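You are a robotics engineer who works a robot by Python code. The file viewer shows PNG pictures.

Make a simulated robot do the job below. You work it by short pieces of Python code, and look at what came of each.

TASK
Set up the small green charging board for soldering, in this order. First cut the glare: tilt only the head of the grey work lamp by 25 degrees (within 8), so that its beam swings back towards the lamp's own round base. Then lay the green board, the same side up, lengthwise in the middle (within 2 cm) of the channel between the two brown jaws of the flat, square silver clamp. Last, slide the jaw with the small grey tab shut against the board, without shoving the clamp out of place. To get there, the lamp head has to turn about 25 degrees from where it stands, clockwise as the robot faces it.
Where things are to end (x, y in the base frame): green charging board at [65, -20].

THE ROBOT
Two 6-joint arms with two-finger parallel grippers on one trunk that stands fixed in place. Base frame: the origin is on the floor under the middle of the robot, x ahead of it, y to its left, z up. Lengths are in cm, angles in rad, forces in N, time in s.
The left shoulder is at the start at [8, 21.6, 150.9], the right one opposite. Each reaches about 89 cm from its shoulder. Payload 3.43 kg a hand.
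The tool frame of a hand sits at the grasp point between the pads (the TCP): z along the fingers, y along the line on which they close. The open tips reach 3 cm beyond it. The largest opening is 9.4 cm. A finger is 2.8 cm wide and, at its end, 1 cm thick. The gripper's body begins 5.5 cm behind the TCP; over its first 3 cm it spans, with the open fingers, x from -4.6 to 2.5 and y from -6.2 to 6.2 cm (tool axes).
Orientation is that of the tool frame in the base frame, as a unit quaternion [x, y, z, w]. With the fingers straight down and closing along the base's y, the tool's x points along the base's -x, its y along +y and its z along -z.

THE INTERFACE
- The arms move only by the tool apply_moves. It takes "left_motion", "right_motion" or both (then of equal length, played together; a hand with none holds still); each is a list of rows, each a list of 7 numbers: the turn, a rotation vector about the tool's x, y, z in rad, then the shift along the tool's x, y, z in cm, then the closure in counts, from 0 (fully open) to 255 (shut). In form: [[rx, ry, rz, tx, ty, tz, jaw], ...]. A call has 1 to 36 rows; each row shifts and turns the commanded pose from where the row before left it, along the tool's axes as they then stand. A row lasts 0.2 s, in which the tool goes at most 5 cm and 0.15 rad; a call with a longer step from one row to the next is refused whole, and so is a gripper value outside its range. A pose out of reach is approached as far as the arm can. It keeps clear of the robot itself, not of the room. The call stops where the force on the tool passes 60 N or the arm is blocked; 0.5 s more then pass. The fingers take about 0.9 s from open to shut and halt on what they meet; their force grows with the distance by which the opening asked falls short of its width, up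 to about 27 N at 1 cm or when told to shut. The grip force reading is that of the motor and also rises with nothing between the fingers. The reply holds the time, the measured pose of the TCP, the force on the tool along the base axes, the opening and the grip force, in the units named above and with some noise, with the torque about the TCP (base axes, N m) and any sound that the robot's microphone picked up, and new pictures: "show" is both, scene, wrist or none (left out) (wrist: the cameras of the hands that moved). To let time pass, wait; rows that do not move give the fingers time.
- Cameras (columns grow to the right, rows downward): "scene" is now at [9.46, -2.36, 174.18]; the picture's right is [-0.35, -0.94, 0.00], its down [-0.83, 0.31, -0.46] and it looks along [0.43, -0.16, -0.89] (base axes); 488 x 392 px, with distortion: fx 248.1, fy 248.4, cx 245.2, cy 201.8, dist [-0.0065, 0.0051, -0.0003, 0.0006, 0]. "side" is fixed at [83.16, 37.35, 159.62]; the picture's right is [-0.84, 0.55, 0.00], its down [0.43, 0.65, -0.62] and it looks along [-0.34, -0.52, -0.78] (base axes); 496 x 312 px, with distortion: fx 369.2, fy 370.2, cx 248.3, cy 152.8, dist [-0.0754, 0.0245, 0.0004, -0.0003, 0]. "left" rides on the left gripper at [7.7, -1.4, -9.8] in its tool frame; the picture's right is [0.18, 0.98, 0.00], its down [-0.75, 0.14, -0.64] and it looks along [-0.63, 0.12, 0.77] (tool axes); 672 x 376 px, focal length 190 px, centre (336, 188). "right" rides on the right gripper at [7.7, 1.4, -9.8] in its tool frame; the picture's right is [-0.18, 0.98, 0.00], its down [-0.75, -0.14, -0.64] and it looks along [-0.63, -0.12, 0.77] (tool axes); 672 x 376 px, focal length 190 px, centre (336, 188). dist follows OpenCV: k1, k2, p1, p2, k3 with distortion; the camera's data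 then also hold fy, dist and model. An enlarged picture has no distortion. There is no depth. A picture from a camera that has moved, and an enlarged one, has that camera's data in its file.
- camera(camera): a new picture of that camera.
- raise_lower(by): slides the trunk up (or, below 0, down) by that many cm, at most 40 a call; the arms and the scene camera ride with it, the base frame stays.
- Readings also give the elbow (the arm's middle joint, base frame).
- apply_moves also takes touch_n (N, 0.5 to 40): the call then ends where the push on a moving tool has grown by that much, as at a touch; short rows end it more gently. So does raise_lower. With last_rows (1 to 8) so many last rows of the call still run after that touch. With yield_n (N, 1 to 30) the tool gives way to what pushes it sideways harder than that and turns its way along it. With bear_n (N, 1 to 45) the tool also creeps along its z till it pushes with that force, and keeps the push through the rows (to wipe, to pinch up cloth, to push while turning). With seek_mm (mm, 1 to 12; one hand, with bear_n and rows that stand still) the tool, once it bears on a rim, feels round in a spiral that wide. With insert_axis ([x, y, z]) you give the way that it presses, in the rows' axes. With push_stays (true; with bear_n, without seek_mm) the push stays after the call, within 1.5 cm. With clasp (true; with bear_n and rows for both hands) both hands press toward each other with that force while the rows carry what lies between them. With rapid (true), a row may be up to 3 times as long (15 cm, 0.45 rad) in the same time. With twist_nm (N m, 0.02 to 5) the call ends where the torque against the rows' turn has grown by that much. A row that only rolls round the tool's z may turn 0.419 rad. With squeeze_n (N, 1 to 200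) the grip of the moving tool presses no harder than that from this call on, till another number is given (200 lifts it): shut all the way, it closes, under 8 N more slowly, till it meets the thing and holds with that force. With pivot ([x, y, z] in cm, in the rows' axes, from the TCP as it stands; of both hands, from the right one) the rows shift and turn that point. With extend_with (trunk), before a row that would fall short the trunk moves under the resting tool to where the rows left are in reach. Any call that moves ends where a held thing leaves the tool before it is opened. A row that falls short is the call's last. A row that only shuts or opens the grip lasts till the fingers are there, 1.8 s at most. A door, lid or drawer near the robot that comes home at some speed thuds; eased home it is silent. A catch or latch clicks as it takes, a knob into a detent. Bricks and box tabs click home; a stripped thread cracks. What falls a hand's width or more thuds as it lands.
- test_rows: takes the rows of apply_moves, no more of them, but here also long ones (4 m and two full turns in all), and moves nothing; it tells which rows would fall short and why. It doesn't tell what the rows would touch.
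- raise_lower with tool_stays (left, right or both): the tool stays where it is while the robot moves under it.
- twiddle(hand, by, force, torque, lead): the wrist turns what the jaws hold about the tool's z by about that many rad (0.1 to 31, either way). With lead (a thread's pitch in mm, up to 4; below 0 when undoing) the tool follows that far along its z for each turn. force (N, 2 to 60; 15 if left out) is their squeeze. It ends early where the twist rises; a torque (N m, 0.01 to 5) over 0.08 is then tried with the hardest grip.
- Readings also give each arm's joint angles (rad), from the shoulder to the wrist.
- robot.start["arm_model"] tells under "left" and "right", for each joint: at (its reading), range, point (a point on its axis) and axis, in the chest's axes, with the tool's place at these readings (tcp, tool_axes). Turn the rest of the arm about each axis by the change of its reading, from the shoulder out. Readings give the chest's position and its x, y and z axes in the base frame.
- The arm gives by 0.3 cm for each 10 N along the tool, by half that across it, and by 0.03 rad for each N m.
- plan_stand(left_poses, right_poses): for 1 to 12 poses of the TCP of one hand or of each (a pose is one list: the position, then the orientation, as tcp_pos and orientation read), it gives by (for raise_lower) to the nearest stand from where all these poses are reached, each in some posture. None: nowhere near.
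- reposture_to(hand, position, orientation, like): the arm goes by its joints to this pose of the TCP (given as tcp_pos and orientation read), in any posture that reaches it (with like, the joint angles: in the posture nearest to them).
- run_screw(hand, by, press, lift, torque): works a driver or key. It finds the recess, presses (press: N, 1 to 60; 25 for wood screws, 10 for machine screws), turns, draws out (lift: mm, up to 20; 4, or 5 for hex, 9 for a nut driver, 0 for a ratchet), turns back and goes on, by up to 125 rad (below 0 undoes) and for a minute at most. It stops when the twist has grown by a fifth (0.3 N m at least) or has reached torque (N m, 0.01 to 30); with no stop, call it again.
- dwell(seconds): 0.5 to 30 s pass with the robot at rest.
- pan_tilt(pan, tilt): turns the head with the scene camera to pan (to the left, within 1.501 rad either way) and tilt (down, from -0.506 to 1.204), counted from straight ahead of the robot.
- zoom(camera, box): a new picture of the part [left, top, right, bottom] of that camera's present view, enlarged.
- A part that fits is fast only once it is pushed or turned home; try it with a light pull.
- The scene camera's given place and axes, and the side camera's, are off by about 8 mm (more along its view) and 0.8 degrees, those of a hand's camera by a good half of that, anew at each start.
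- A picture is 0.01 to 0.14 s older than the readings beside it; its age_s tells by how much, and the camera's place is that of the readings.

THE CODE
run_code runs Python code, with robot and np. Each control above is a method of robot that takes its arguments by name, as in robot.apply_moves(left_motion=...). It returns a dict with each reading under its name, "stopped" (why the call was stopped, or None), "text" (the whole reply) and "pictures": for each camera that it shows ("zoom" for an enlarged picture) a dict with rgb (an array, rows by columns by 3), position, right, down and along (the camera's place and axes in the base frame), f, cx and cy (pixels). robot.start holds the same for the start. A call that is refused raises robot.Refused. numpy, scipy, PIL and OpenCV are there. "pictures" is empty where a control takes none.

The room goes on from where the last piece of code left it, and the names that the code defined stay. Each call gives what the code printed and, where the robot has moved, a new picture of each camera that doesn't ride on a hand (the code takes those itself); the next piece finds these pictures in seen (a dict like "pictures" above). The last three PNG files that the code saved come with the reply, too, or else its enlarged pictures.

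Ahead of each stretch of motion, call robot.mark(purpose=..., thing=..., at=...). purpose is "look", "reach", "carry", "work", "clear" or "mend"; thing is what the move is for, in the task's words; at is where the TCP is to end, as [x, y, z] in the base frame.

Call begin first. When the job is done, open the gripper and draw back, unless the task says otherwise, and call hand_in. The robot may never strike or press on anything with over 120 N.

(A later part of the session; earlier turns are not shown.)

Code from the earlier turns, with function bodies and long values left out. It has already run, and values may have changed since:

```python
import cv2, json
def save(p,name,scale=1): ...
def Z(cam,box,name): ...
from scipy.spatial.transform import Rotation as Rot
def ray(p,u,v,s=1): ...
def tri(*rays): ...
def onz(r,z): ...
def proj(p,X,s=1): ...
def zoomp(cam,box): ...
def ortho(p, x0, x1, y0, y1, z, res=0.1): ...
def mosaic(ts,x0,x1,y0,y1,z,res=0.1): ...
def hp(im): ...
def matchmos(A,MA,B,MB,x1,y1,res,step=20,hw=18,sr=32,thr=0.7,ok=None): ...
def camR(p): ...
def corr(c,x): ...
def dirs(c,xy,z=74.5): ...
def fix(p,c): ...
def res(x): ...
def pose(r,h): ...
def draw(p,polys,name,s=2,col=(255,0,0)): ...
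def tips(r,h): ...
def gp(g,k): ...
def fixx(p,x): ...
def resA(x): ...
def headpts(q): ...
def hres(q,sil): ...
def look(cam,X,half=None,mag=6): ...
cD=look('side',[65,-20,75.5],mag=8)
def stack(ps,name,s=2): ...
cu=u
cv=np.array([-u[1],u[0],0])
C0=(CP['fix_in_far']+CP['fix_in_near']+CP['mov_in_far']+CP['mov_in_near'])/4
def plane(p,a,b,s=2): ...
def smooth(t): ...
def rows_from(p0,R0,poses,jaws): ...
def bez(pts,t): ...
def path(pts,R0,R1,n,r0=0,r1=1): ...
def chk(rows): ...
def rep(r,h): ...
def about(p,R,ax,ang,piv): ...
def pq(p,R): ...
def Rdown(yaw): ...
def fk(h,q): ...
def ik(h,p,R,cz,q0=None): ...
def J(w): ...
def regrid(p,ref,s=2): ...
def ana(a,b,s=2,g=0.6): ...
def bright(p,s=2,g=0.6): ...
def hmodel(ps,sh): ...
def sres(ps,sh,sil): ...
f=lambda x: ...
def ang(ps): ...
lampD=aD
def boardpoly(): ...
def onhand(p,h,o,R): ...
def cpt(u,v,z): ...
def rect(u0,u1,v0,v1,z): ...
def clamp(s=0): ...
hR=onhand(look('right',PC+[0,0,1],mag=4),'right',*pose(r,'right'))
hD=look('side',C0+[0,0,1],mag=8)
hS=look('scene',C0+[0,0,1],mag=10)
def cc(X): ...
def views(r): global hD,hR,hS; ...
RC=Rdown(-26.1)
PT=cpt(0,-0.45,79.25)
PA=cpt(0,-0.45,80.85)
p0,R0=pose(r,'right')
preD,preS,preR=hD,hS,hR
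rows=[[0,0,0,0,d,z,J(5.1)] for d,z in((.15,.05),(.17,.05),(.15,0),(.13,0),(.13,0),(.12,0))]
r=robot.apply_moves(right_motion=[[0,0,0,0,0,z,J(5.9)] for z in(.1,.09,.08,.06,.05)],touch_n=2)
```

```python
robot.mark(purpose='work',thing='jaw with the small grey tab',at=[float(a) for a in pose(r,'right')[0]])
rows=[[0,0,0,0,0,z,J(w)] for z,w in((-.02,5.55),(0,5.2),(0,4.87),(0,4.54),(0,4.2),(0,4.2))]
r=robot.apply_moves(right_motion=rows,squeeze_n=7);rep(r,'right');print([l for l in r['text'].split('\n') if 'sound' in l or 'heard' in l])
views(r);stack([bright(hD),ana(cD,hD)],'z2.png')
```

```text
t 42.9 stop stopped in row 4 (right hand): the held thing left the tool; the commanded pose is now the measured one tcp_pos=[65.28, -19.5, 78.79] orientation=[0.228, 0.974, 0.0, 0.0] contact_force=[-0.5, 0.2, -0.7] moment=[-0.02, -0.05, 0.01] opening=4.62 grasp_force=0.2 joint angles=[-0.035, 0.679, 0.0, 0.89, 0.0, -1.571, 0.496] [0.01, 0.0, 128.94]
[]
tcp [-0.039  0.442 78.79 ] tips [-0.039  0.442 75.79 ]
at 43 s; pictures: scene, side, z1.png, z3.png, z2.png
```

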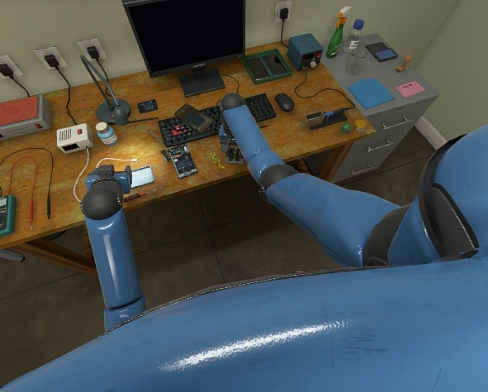

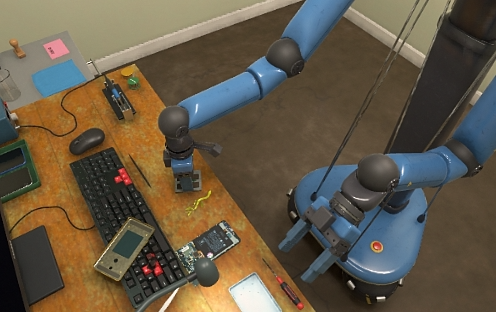

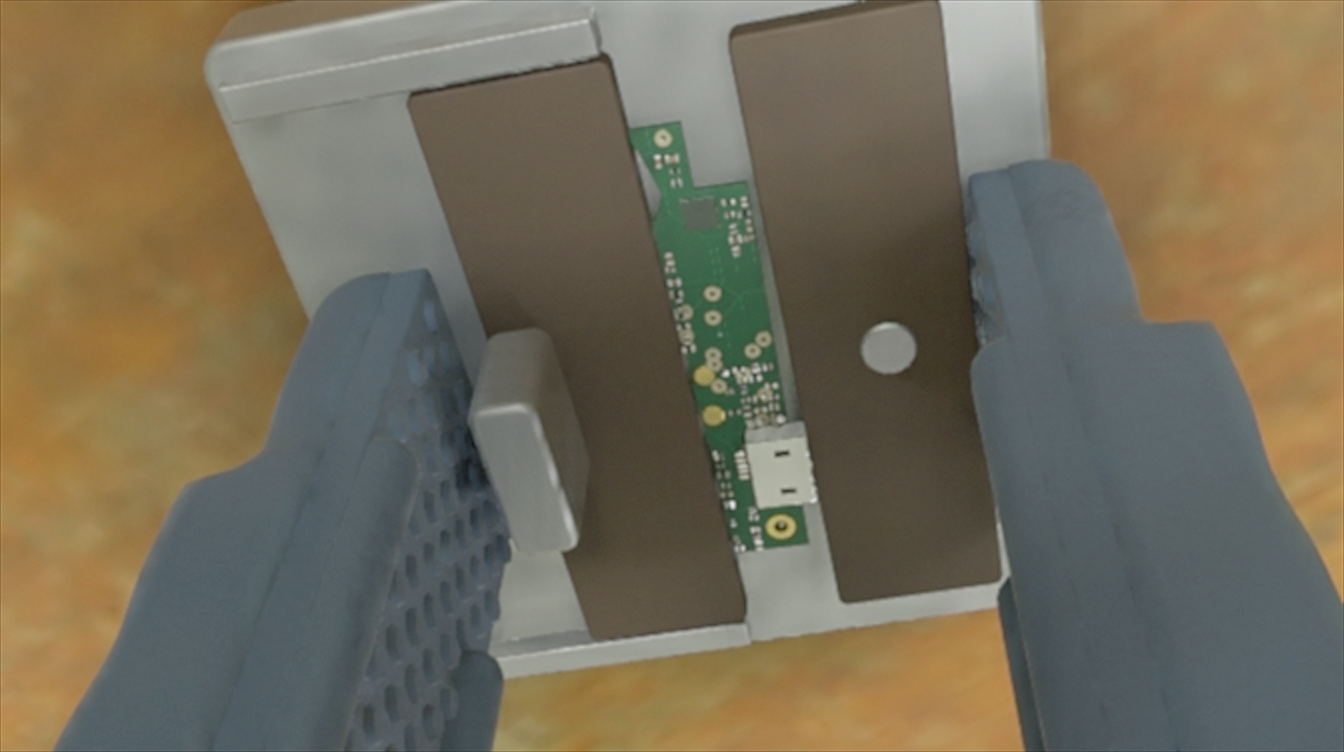

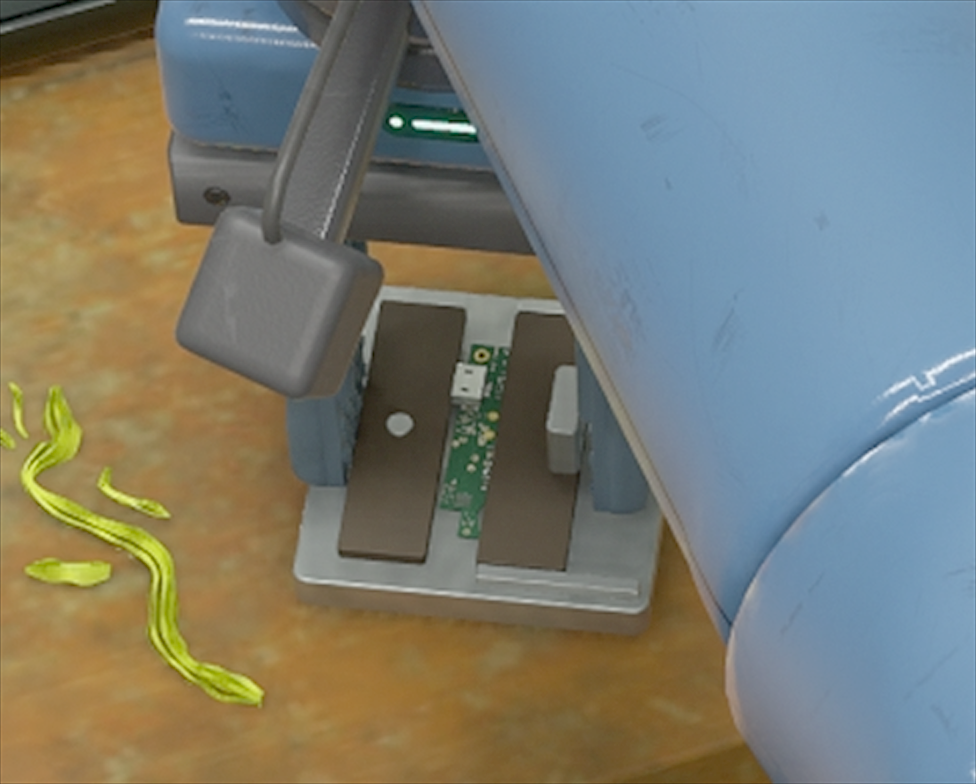

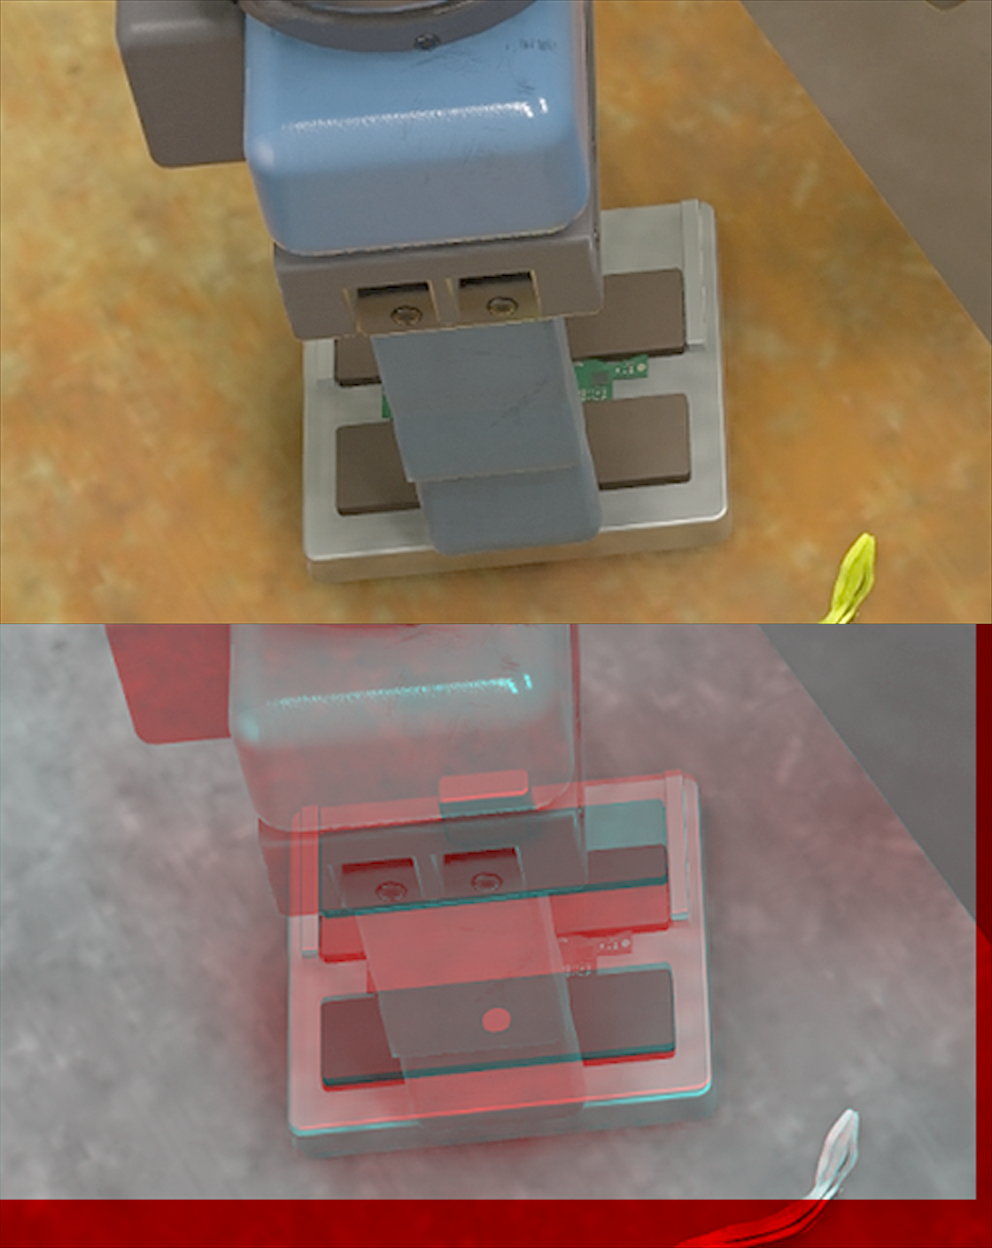

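```python
def corth(p,z,res=0.008,u=(-3.3,3.3),v=(-1.6,2.0)):
    us=np.arange(u[0],u[1],res);vs=np.arange(v[1],v[0],-res);V,U=np.meshgrid(vs,us,indexing='ij')
    P=C0+U.reshape(-1,1)*cu+V.reshape(-1,1)*cv;P[:,2]=z
    uv=proj(p,P).astype(np.float32).reshape(U.shape+(2,))
    return (255*(cv2.remap(p['rgb'],uv[...,0],uv[...,1],cv2.INTER_CUBIC)/255)**.6).astype(np.uint8)
k1=onhand(look('right',cpt(1,.5,75.7),mag=10),'right',*pose(r,'right'));k2=onhand(look('right',cpt(-1.5,.5,75.7),mag=10),'right',*pose(r,'right'));k3=look('scene',cpt(0,.5,75.7),mag=24)
stack([bright(k2),bright(k1)],'z1.png');stack([bright(k3)],'z2.png');stack([corth(hR,75.845),corth(k3,75.845),corth(hD,75.845)],'z3.png')
print(cc(onz(ray(hR,604,62,2),75.845)),cc(onz(ray(hR,729,40,2),75.845)),cc(onz(ray(hD,685,349,2),75.845)),cc(onz(ray(hD,688,394,2),75.845)))
```

```text
[-2.973  0.063 75.845] [-2.958  1.085 75.845] [-3.017  0.147 75.845] [-3.03   1.099 75.845]
at 43 s; pictures: z1.png, z2.png, z3.png
```

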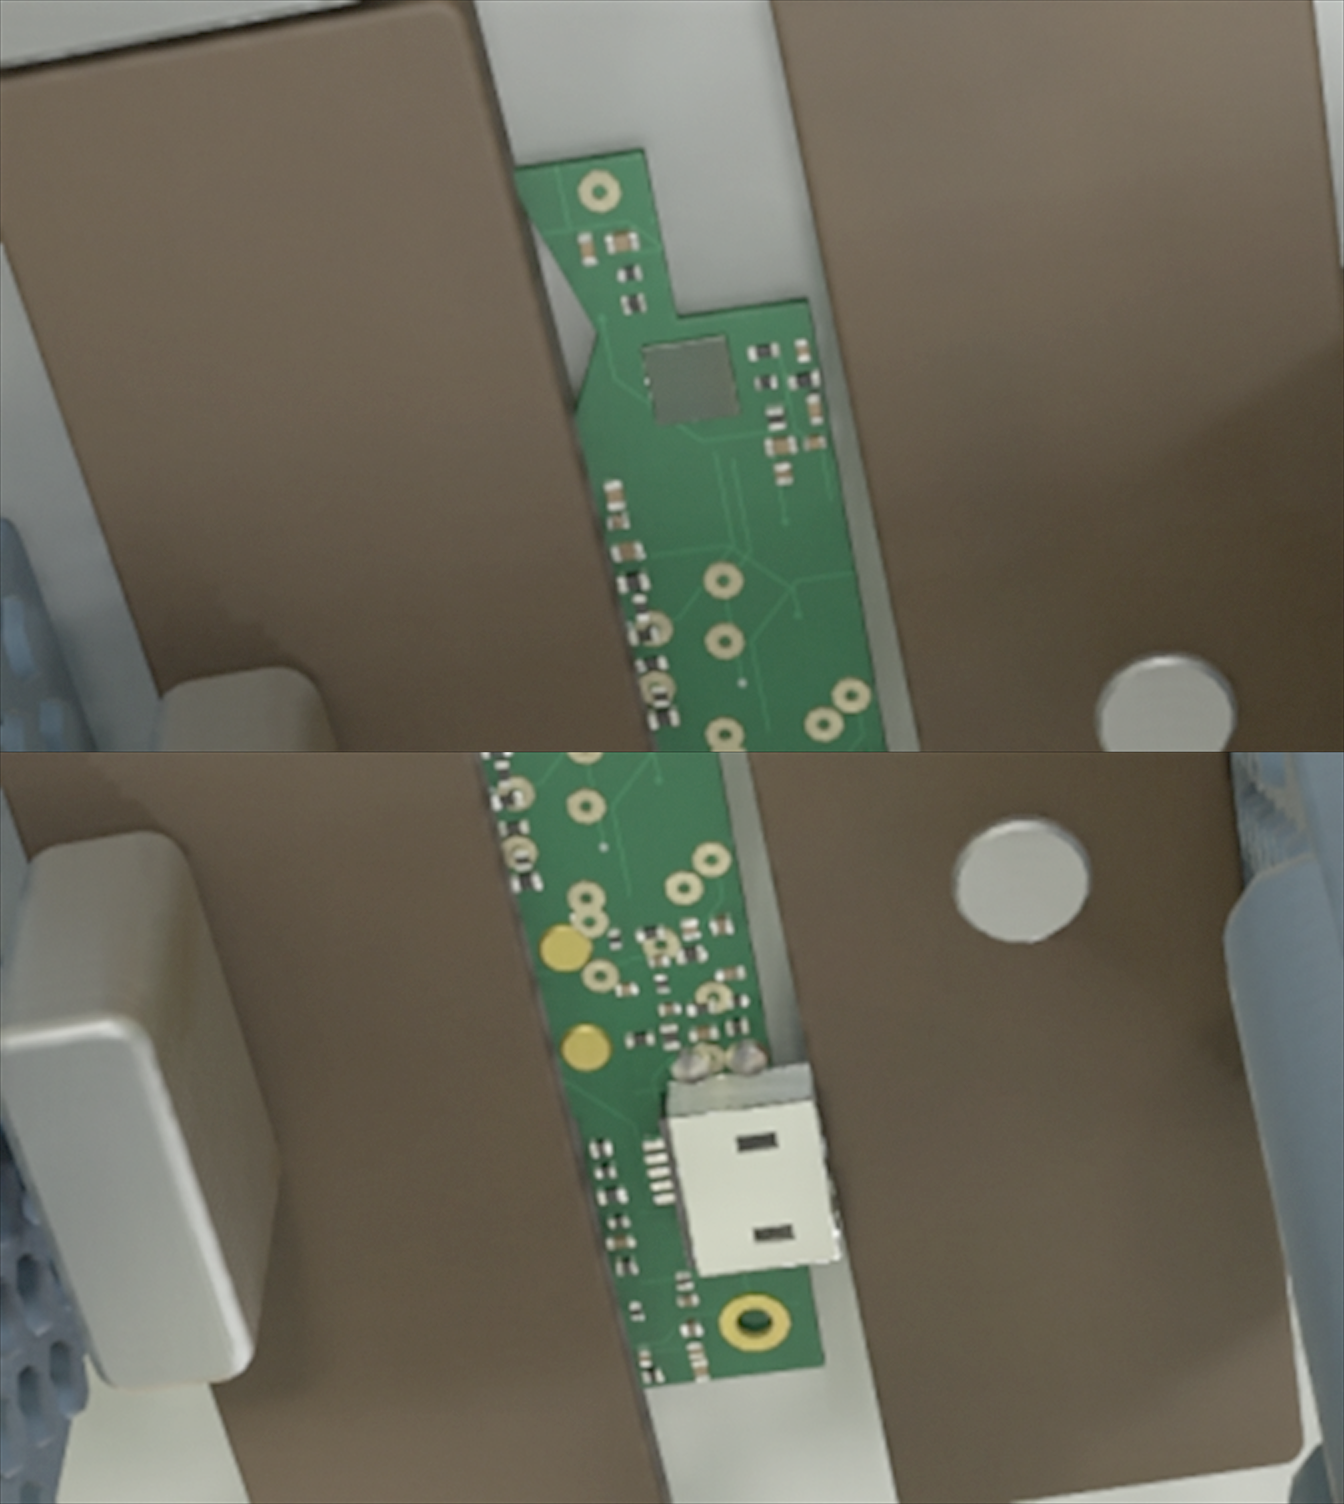

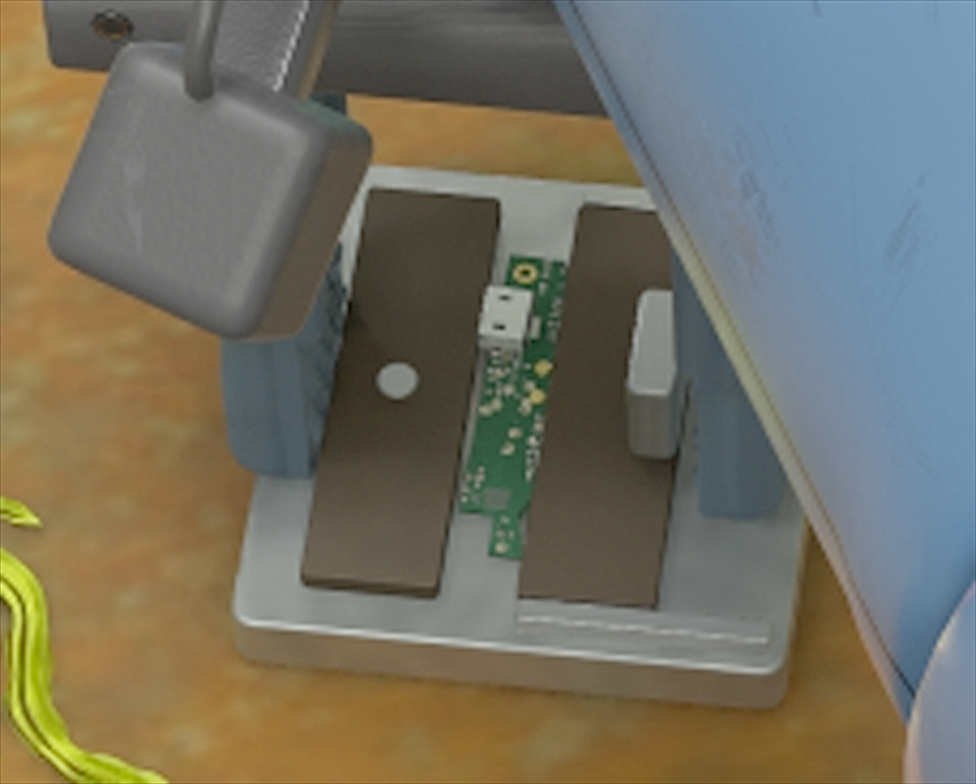

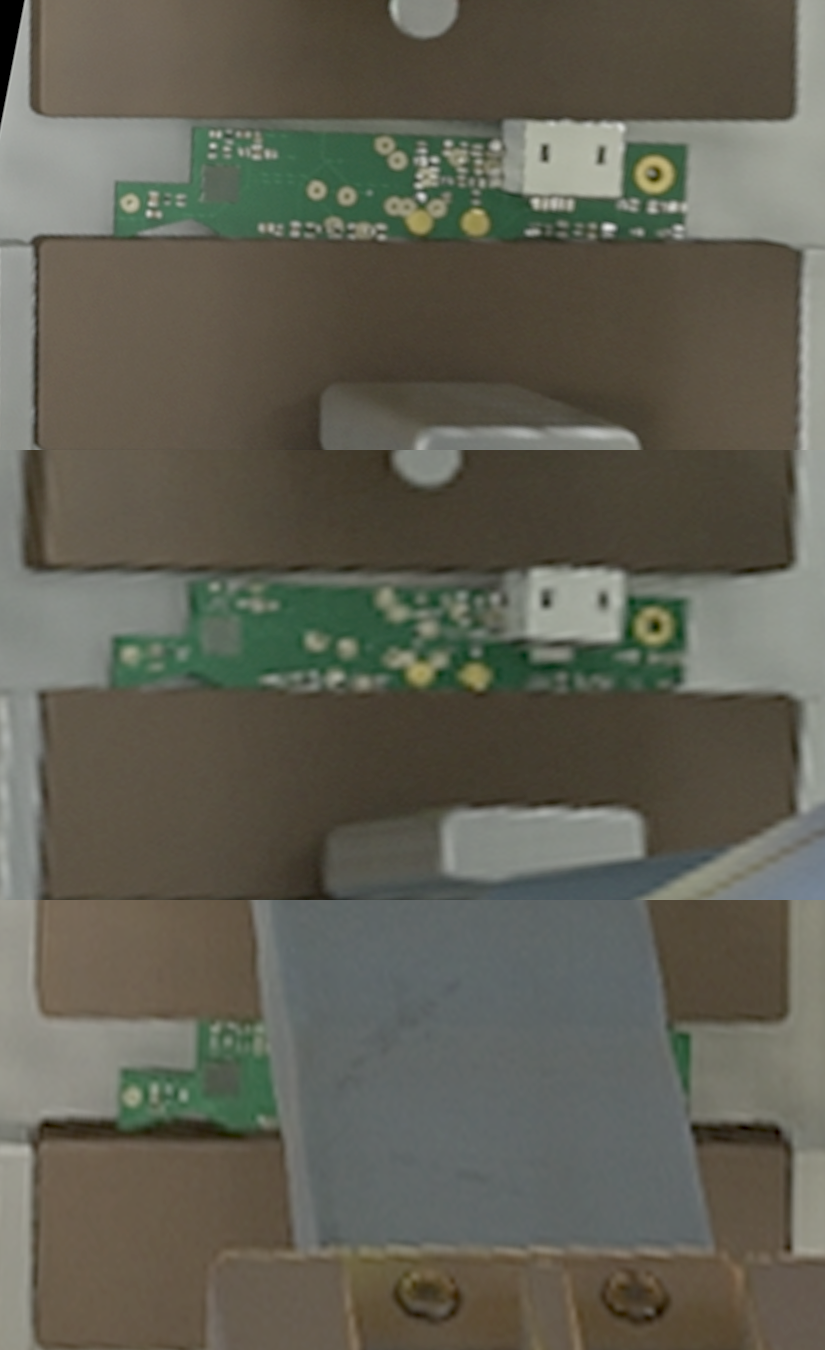

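```python
shutD=hD
p0,R0=pose(r,'right');PE=np.array([59,-24,89.]);RE=R0@Rot.from_rotvec([0,-np.radians(15),0]).as_matrix();print(RE[:,2],ik('right',PE,RE,128.94))
robot.mark(purpose='clear',thing='jaw with the small grey tab',at=[float(a) for a in PE])
ps=path([p0,p0+[0,0,2]+.2*cv,p0+[0,0,6]+.1*cv,p0+[0,0,9],PE],R0,RE,12,0.45,1)
print([cc(p).round(2).tolist() for p,_ in ps])
rows=rows_from(p0,R0,ps,J(6));chk(rows)
t=robot.test_rows(right_motion=rows)['text'];print(t);assert 'every row' in t
r=robot.apply_moves(right_motion=[[0,0,0,0,0.03,-0.04,J(6)]]+rows);rep(r,'right')
fR=onhand(look('right',cpt(0,.3,75.7),mag=6),'right',*pose(r,'right'));fD=look('side',[65,-20,75.5],mag=8);fS=look('scene',cpt(0,.3,75.7),mag=16)
lD=look('side',[78,13,96.5],mag=8)
stack([bright(fR),bright(fS)],'z1.png');stack([bright(fD),ana(cD,fD)],'z2.png');stack([ana(lampD,lD)],'z3.png')
```

```text
[ 0.232 -0.115 -0.966] (array([ 0.002,  0.375,  0.   ,  1.703, -0.119, -1.841,  0.413]), 0.0, array([ 24.698, -21.595,  96.605]))
[[-0.04, 0.46, 78.95], [-0.04, 0.49, 79.44], [-0.04, 0.52, 80.29], [-0.06, 0.52, 81.47], [-0.11, 0.41, 82.9], [-0.27, 0.1, 84.43], [-0.59, -0.53, 85.87], [-1.14, -1.57, 87.09], [-1.89, -2.99, 87.99], [-2.73, -4.56, 88.58], [-3.42, -5.84, 88.9], [-3.7, -6.36, 89.0]]
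rows 12 max turn 0.059 max shift 1.87
every row is in reach
t 46.3 stop None tcp_pos=[59.14, -24.02, 89.08] orientation=[0.225, 0.966, -0.028, 0.128] contact_force=[-0.5, -0.2, 0.6] moment=[0.01, -0.02, -0.03] opening=6.03 grasp_force=0.1 joint angles=[0.005, 0.377, 0.0, 1.703, -0.115, -1.84, 0.41] [-0.01, -0.01, 128.94]
at 46 s; pictures: scene, side, z1.png, z2.png, z3.png
```

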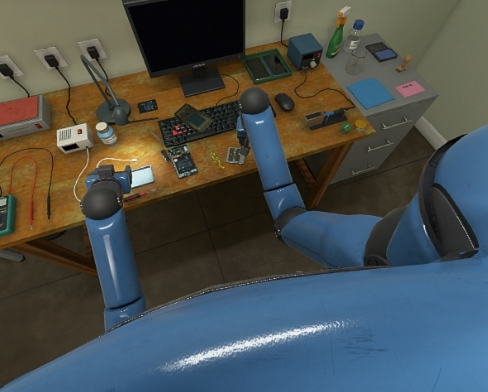

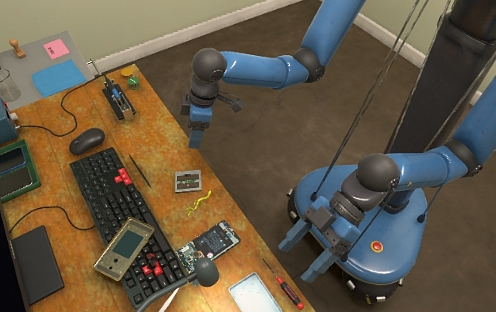

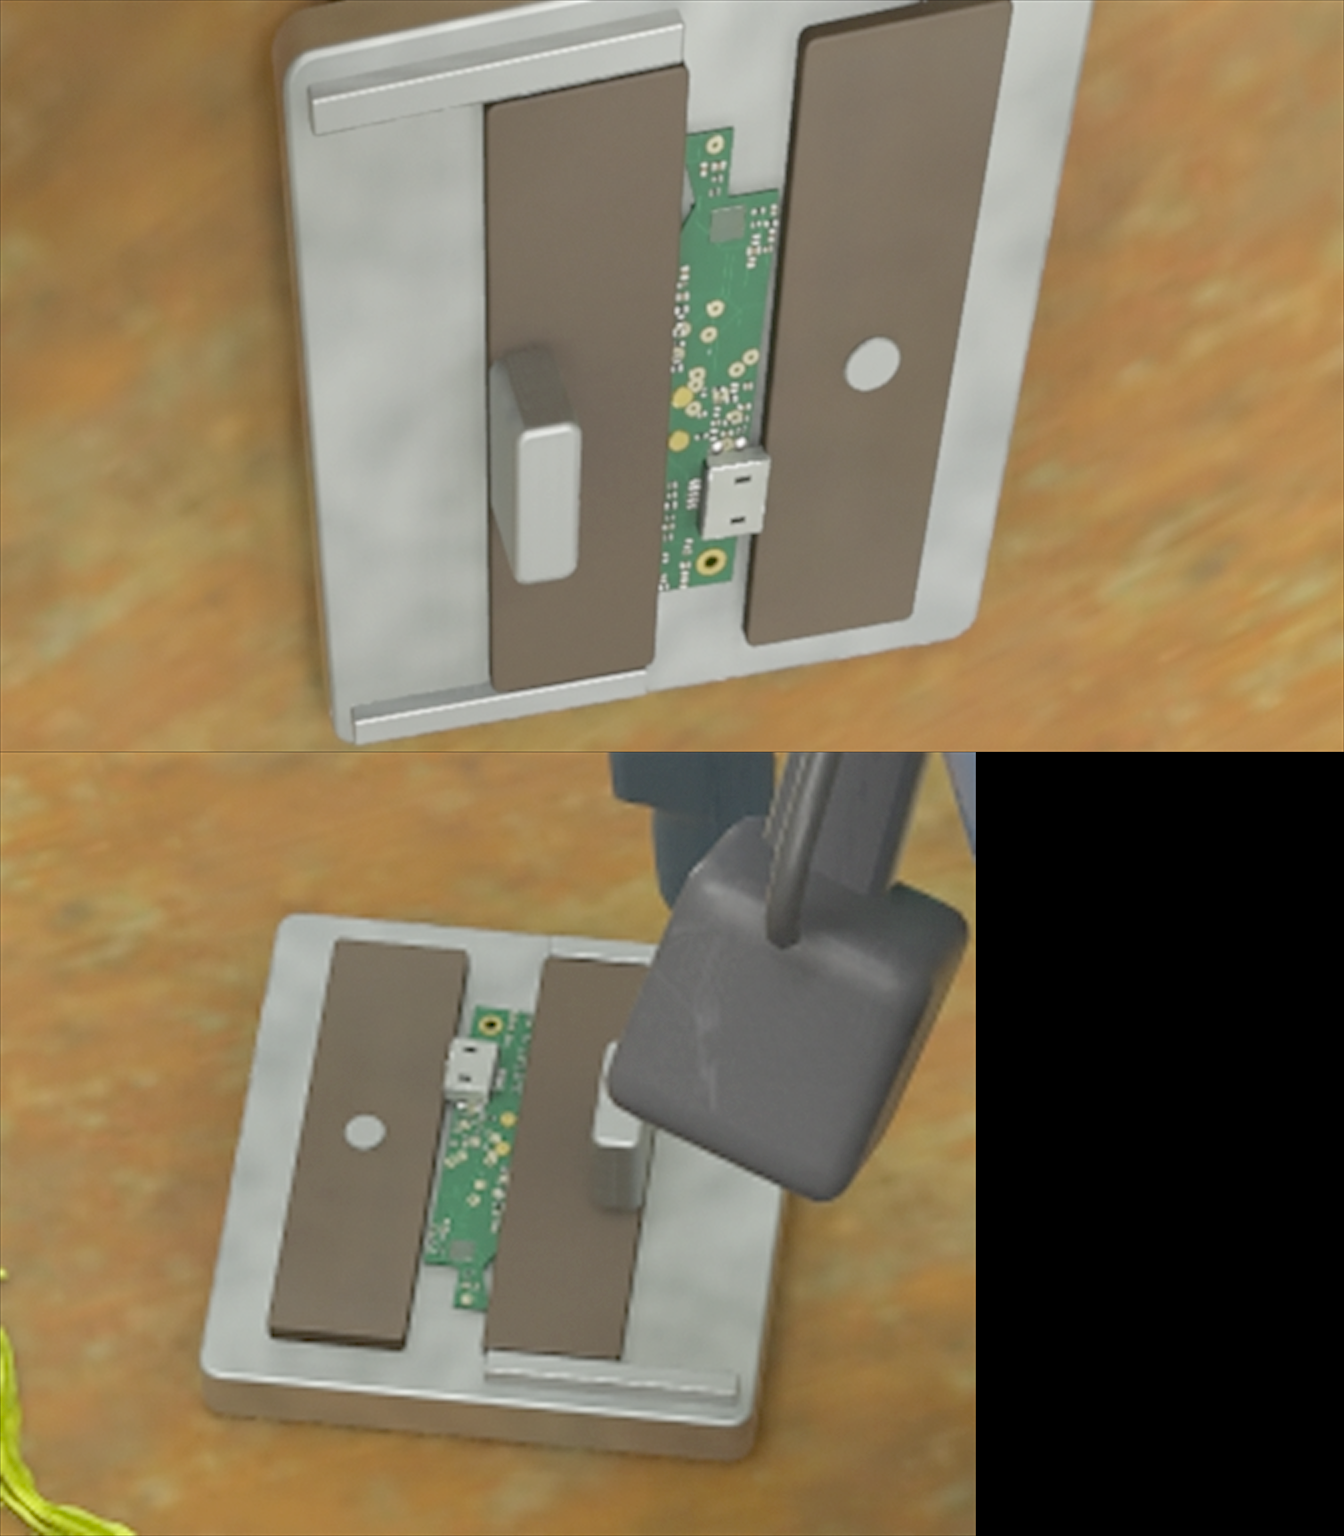

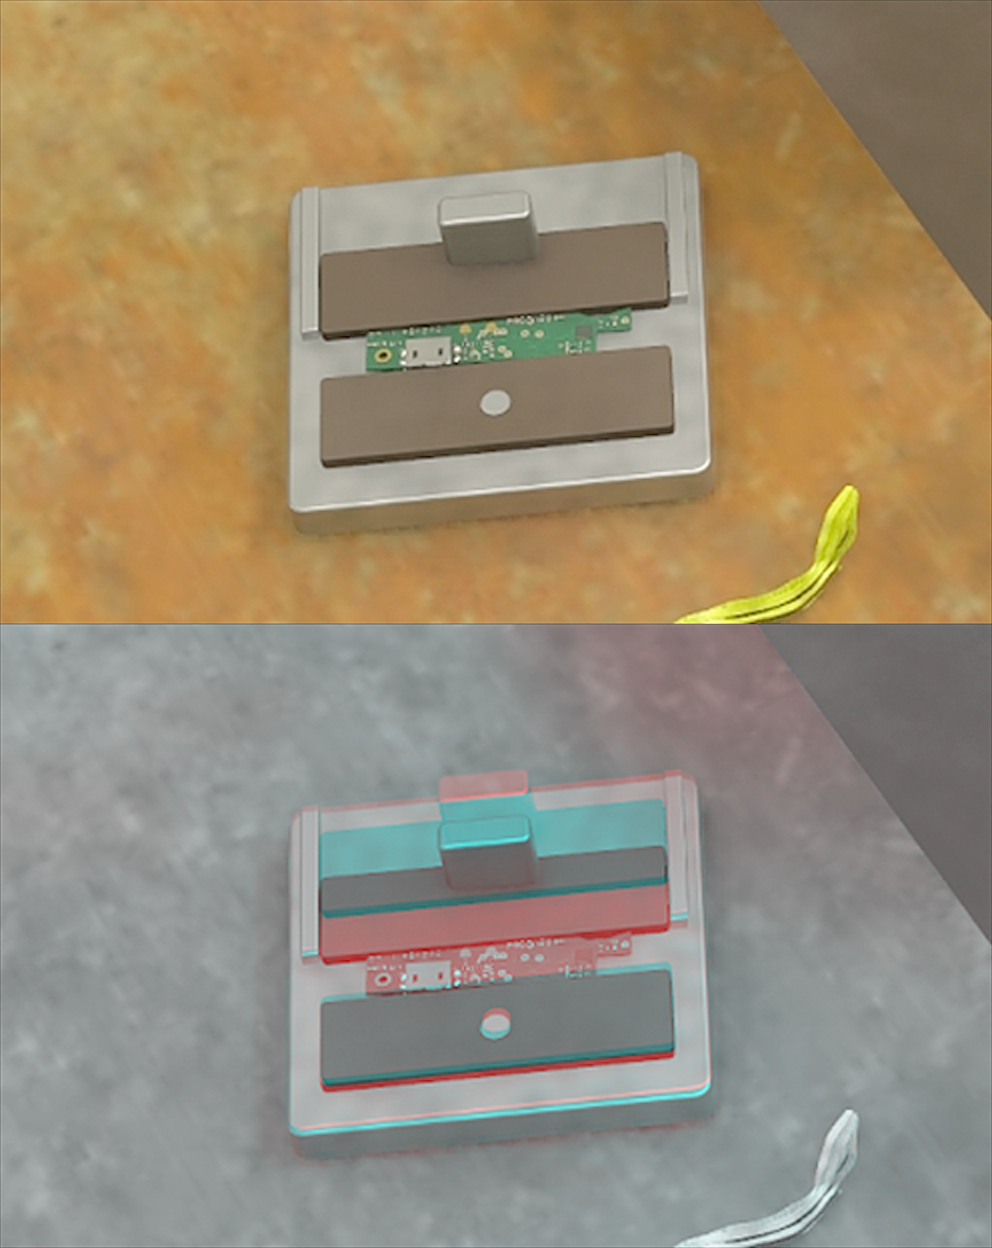

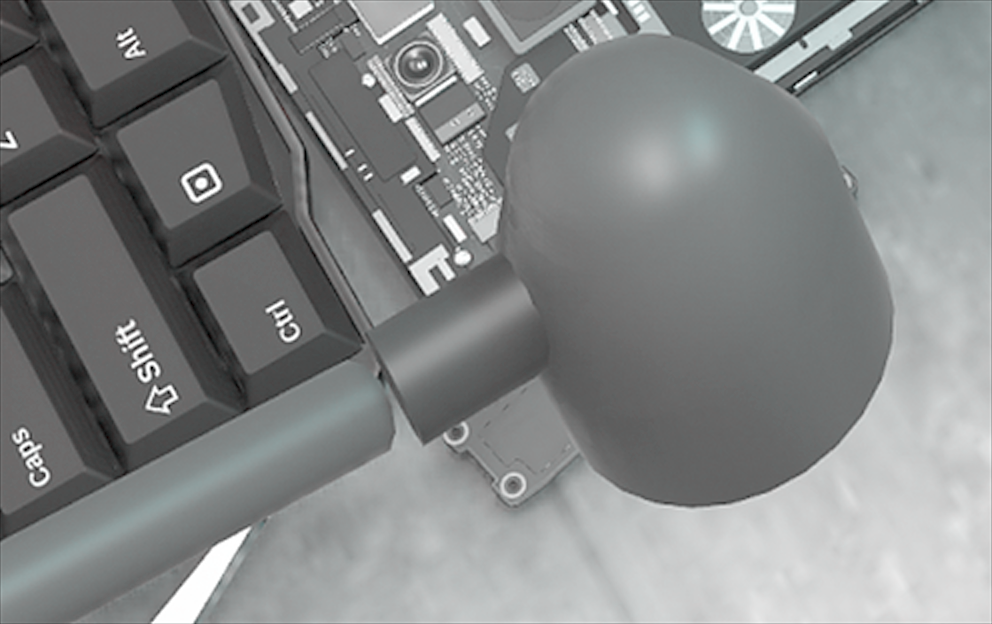

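```python
F={}
for k,a,b,c in(('hole',(711,562),(490,1025),(382,355)),('tail',(715,144),(467,1299),(625,321)),('y1',(679,441),(508,1119),(465,329)),('dot',(873,364),(364,1132),(495,403))):
    F[k],e=tri(ray(fR,*a,2),ray(fS,b[0],b[1]-752,2),ray(fD,*c,2));print(k,F[k],cc(F[k]),e)
print('board centre',(F['hole']+F['tail'])/2,'clamp shift',onz(ray(fD,495,403,2),75.9)-onz(ray(cD,496,396,2),75.9))
```

```text
hole [ 67.169 -20.134  75.909] [ 1.937  0.704 75.909] [0.1, 0.1, 0.01]
tail [ 63.328 -18.505  75.869] [-2.23   0.475 75.869] [0.1, 0.11, 0.02]
y1 [ 65.726 -19.863  75.891] [ 0.522  0.312 75.891] [0.1, 0.11, 0.02]
dot [ 66.027 -18.096  76.051] [ 0.014  2.031 76.051] [0.1, 0.11, 0.02]
board centre [ 65.248 -19.32   75.889] clamp shift [0.081 0.119 0.   ]
at 46 s; pictures: none, as the robot has not moved
```

Request:
hand_in()

```text
Handed in.
```

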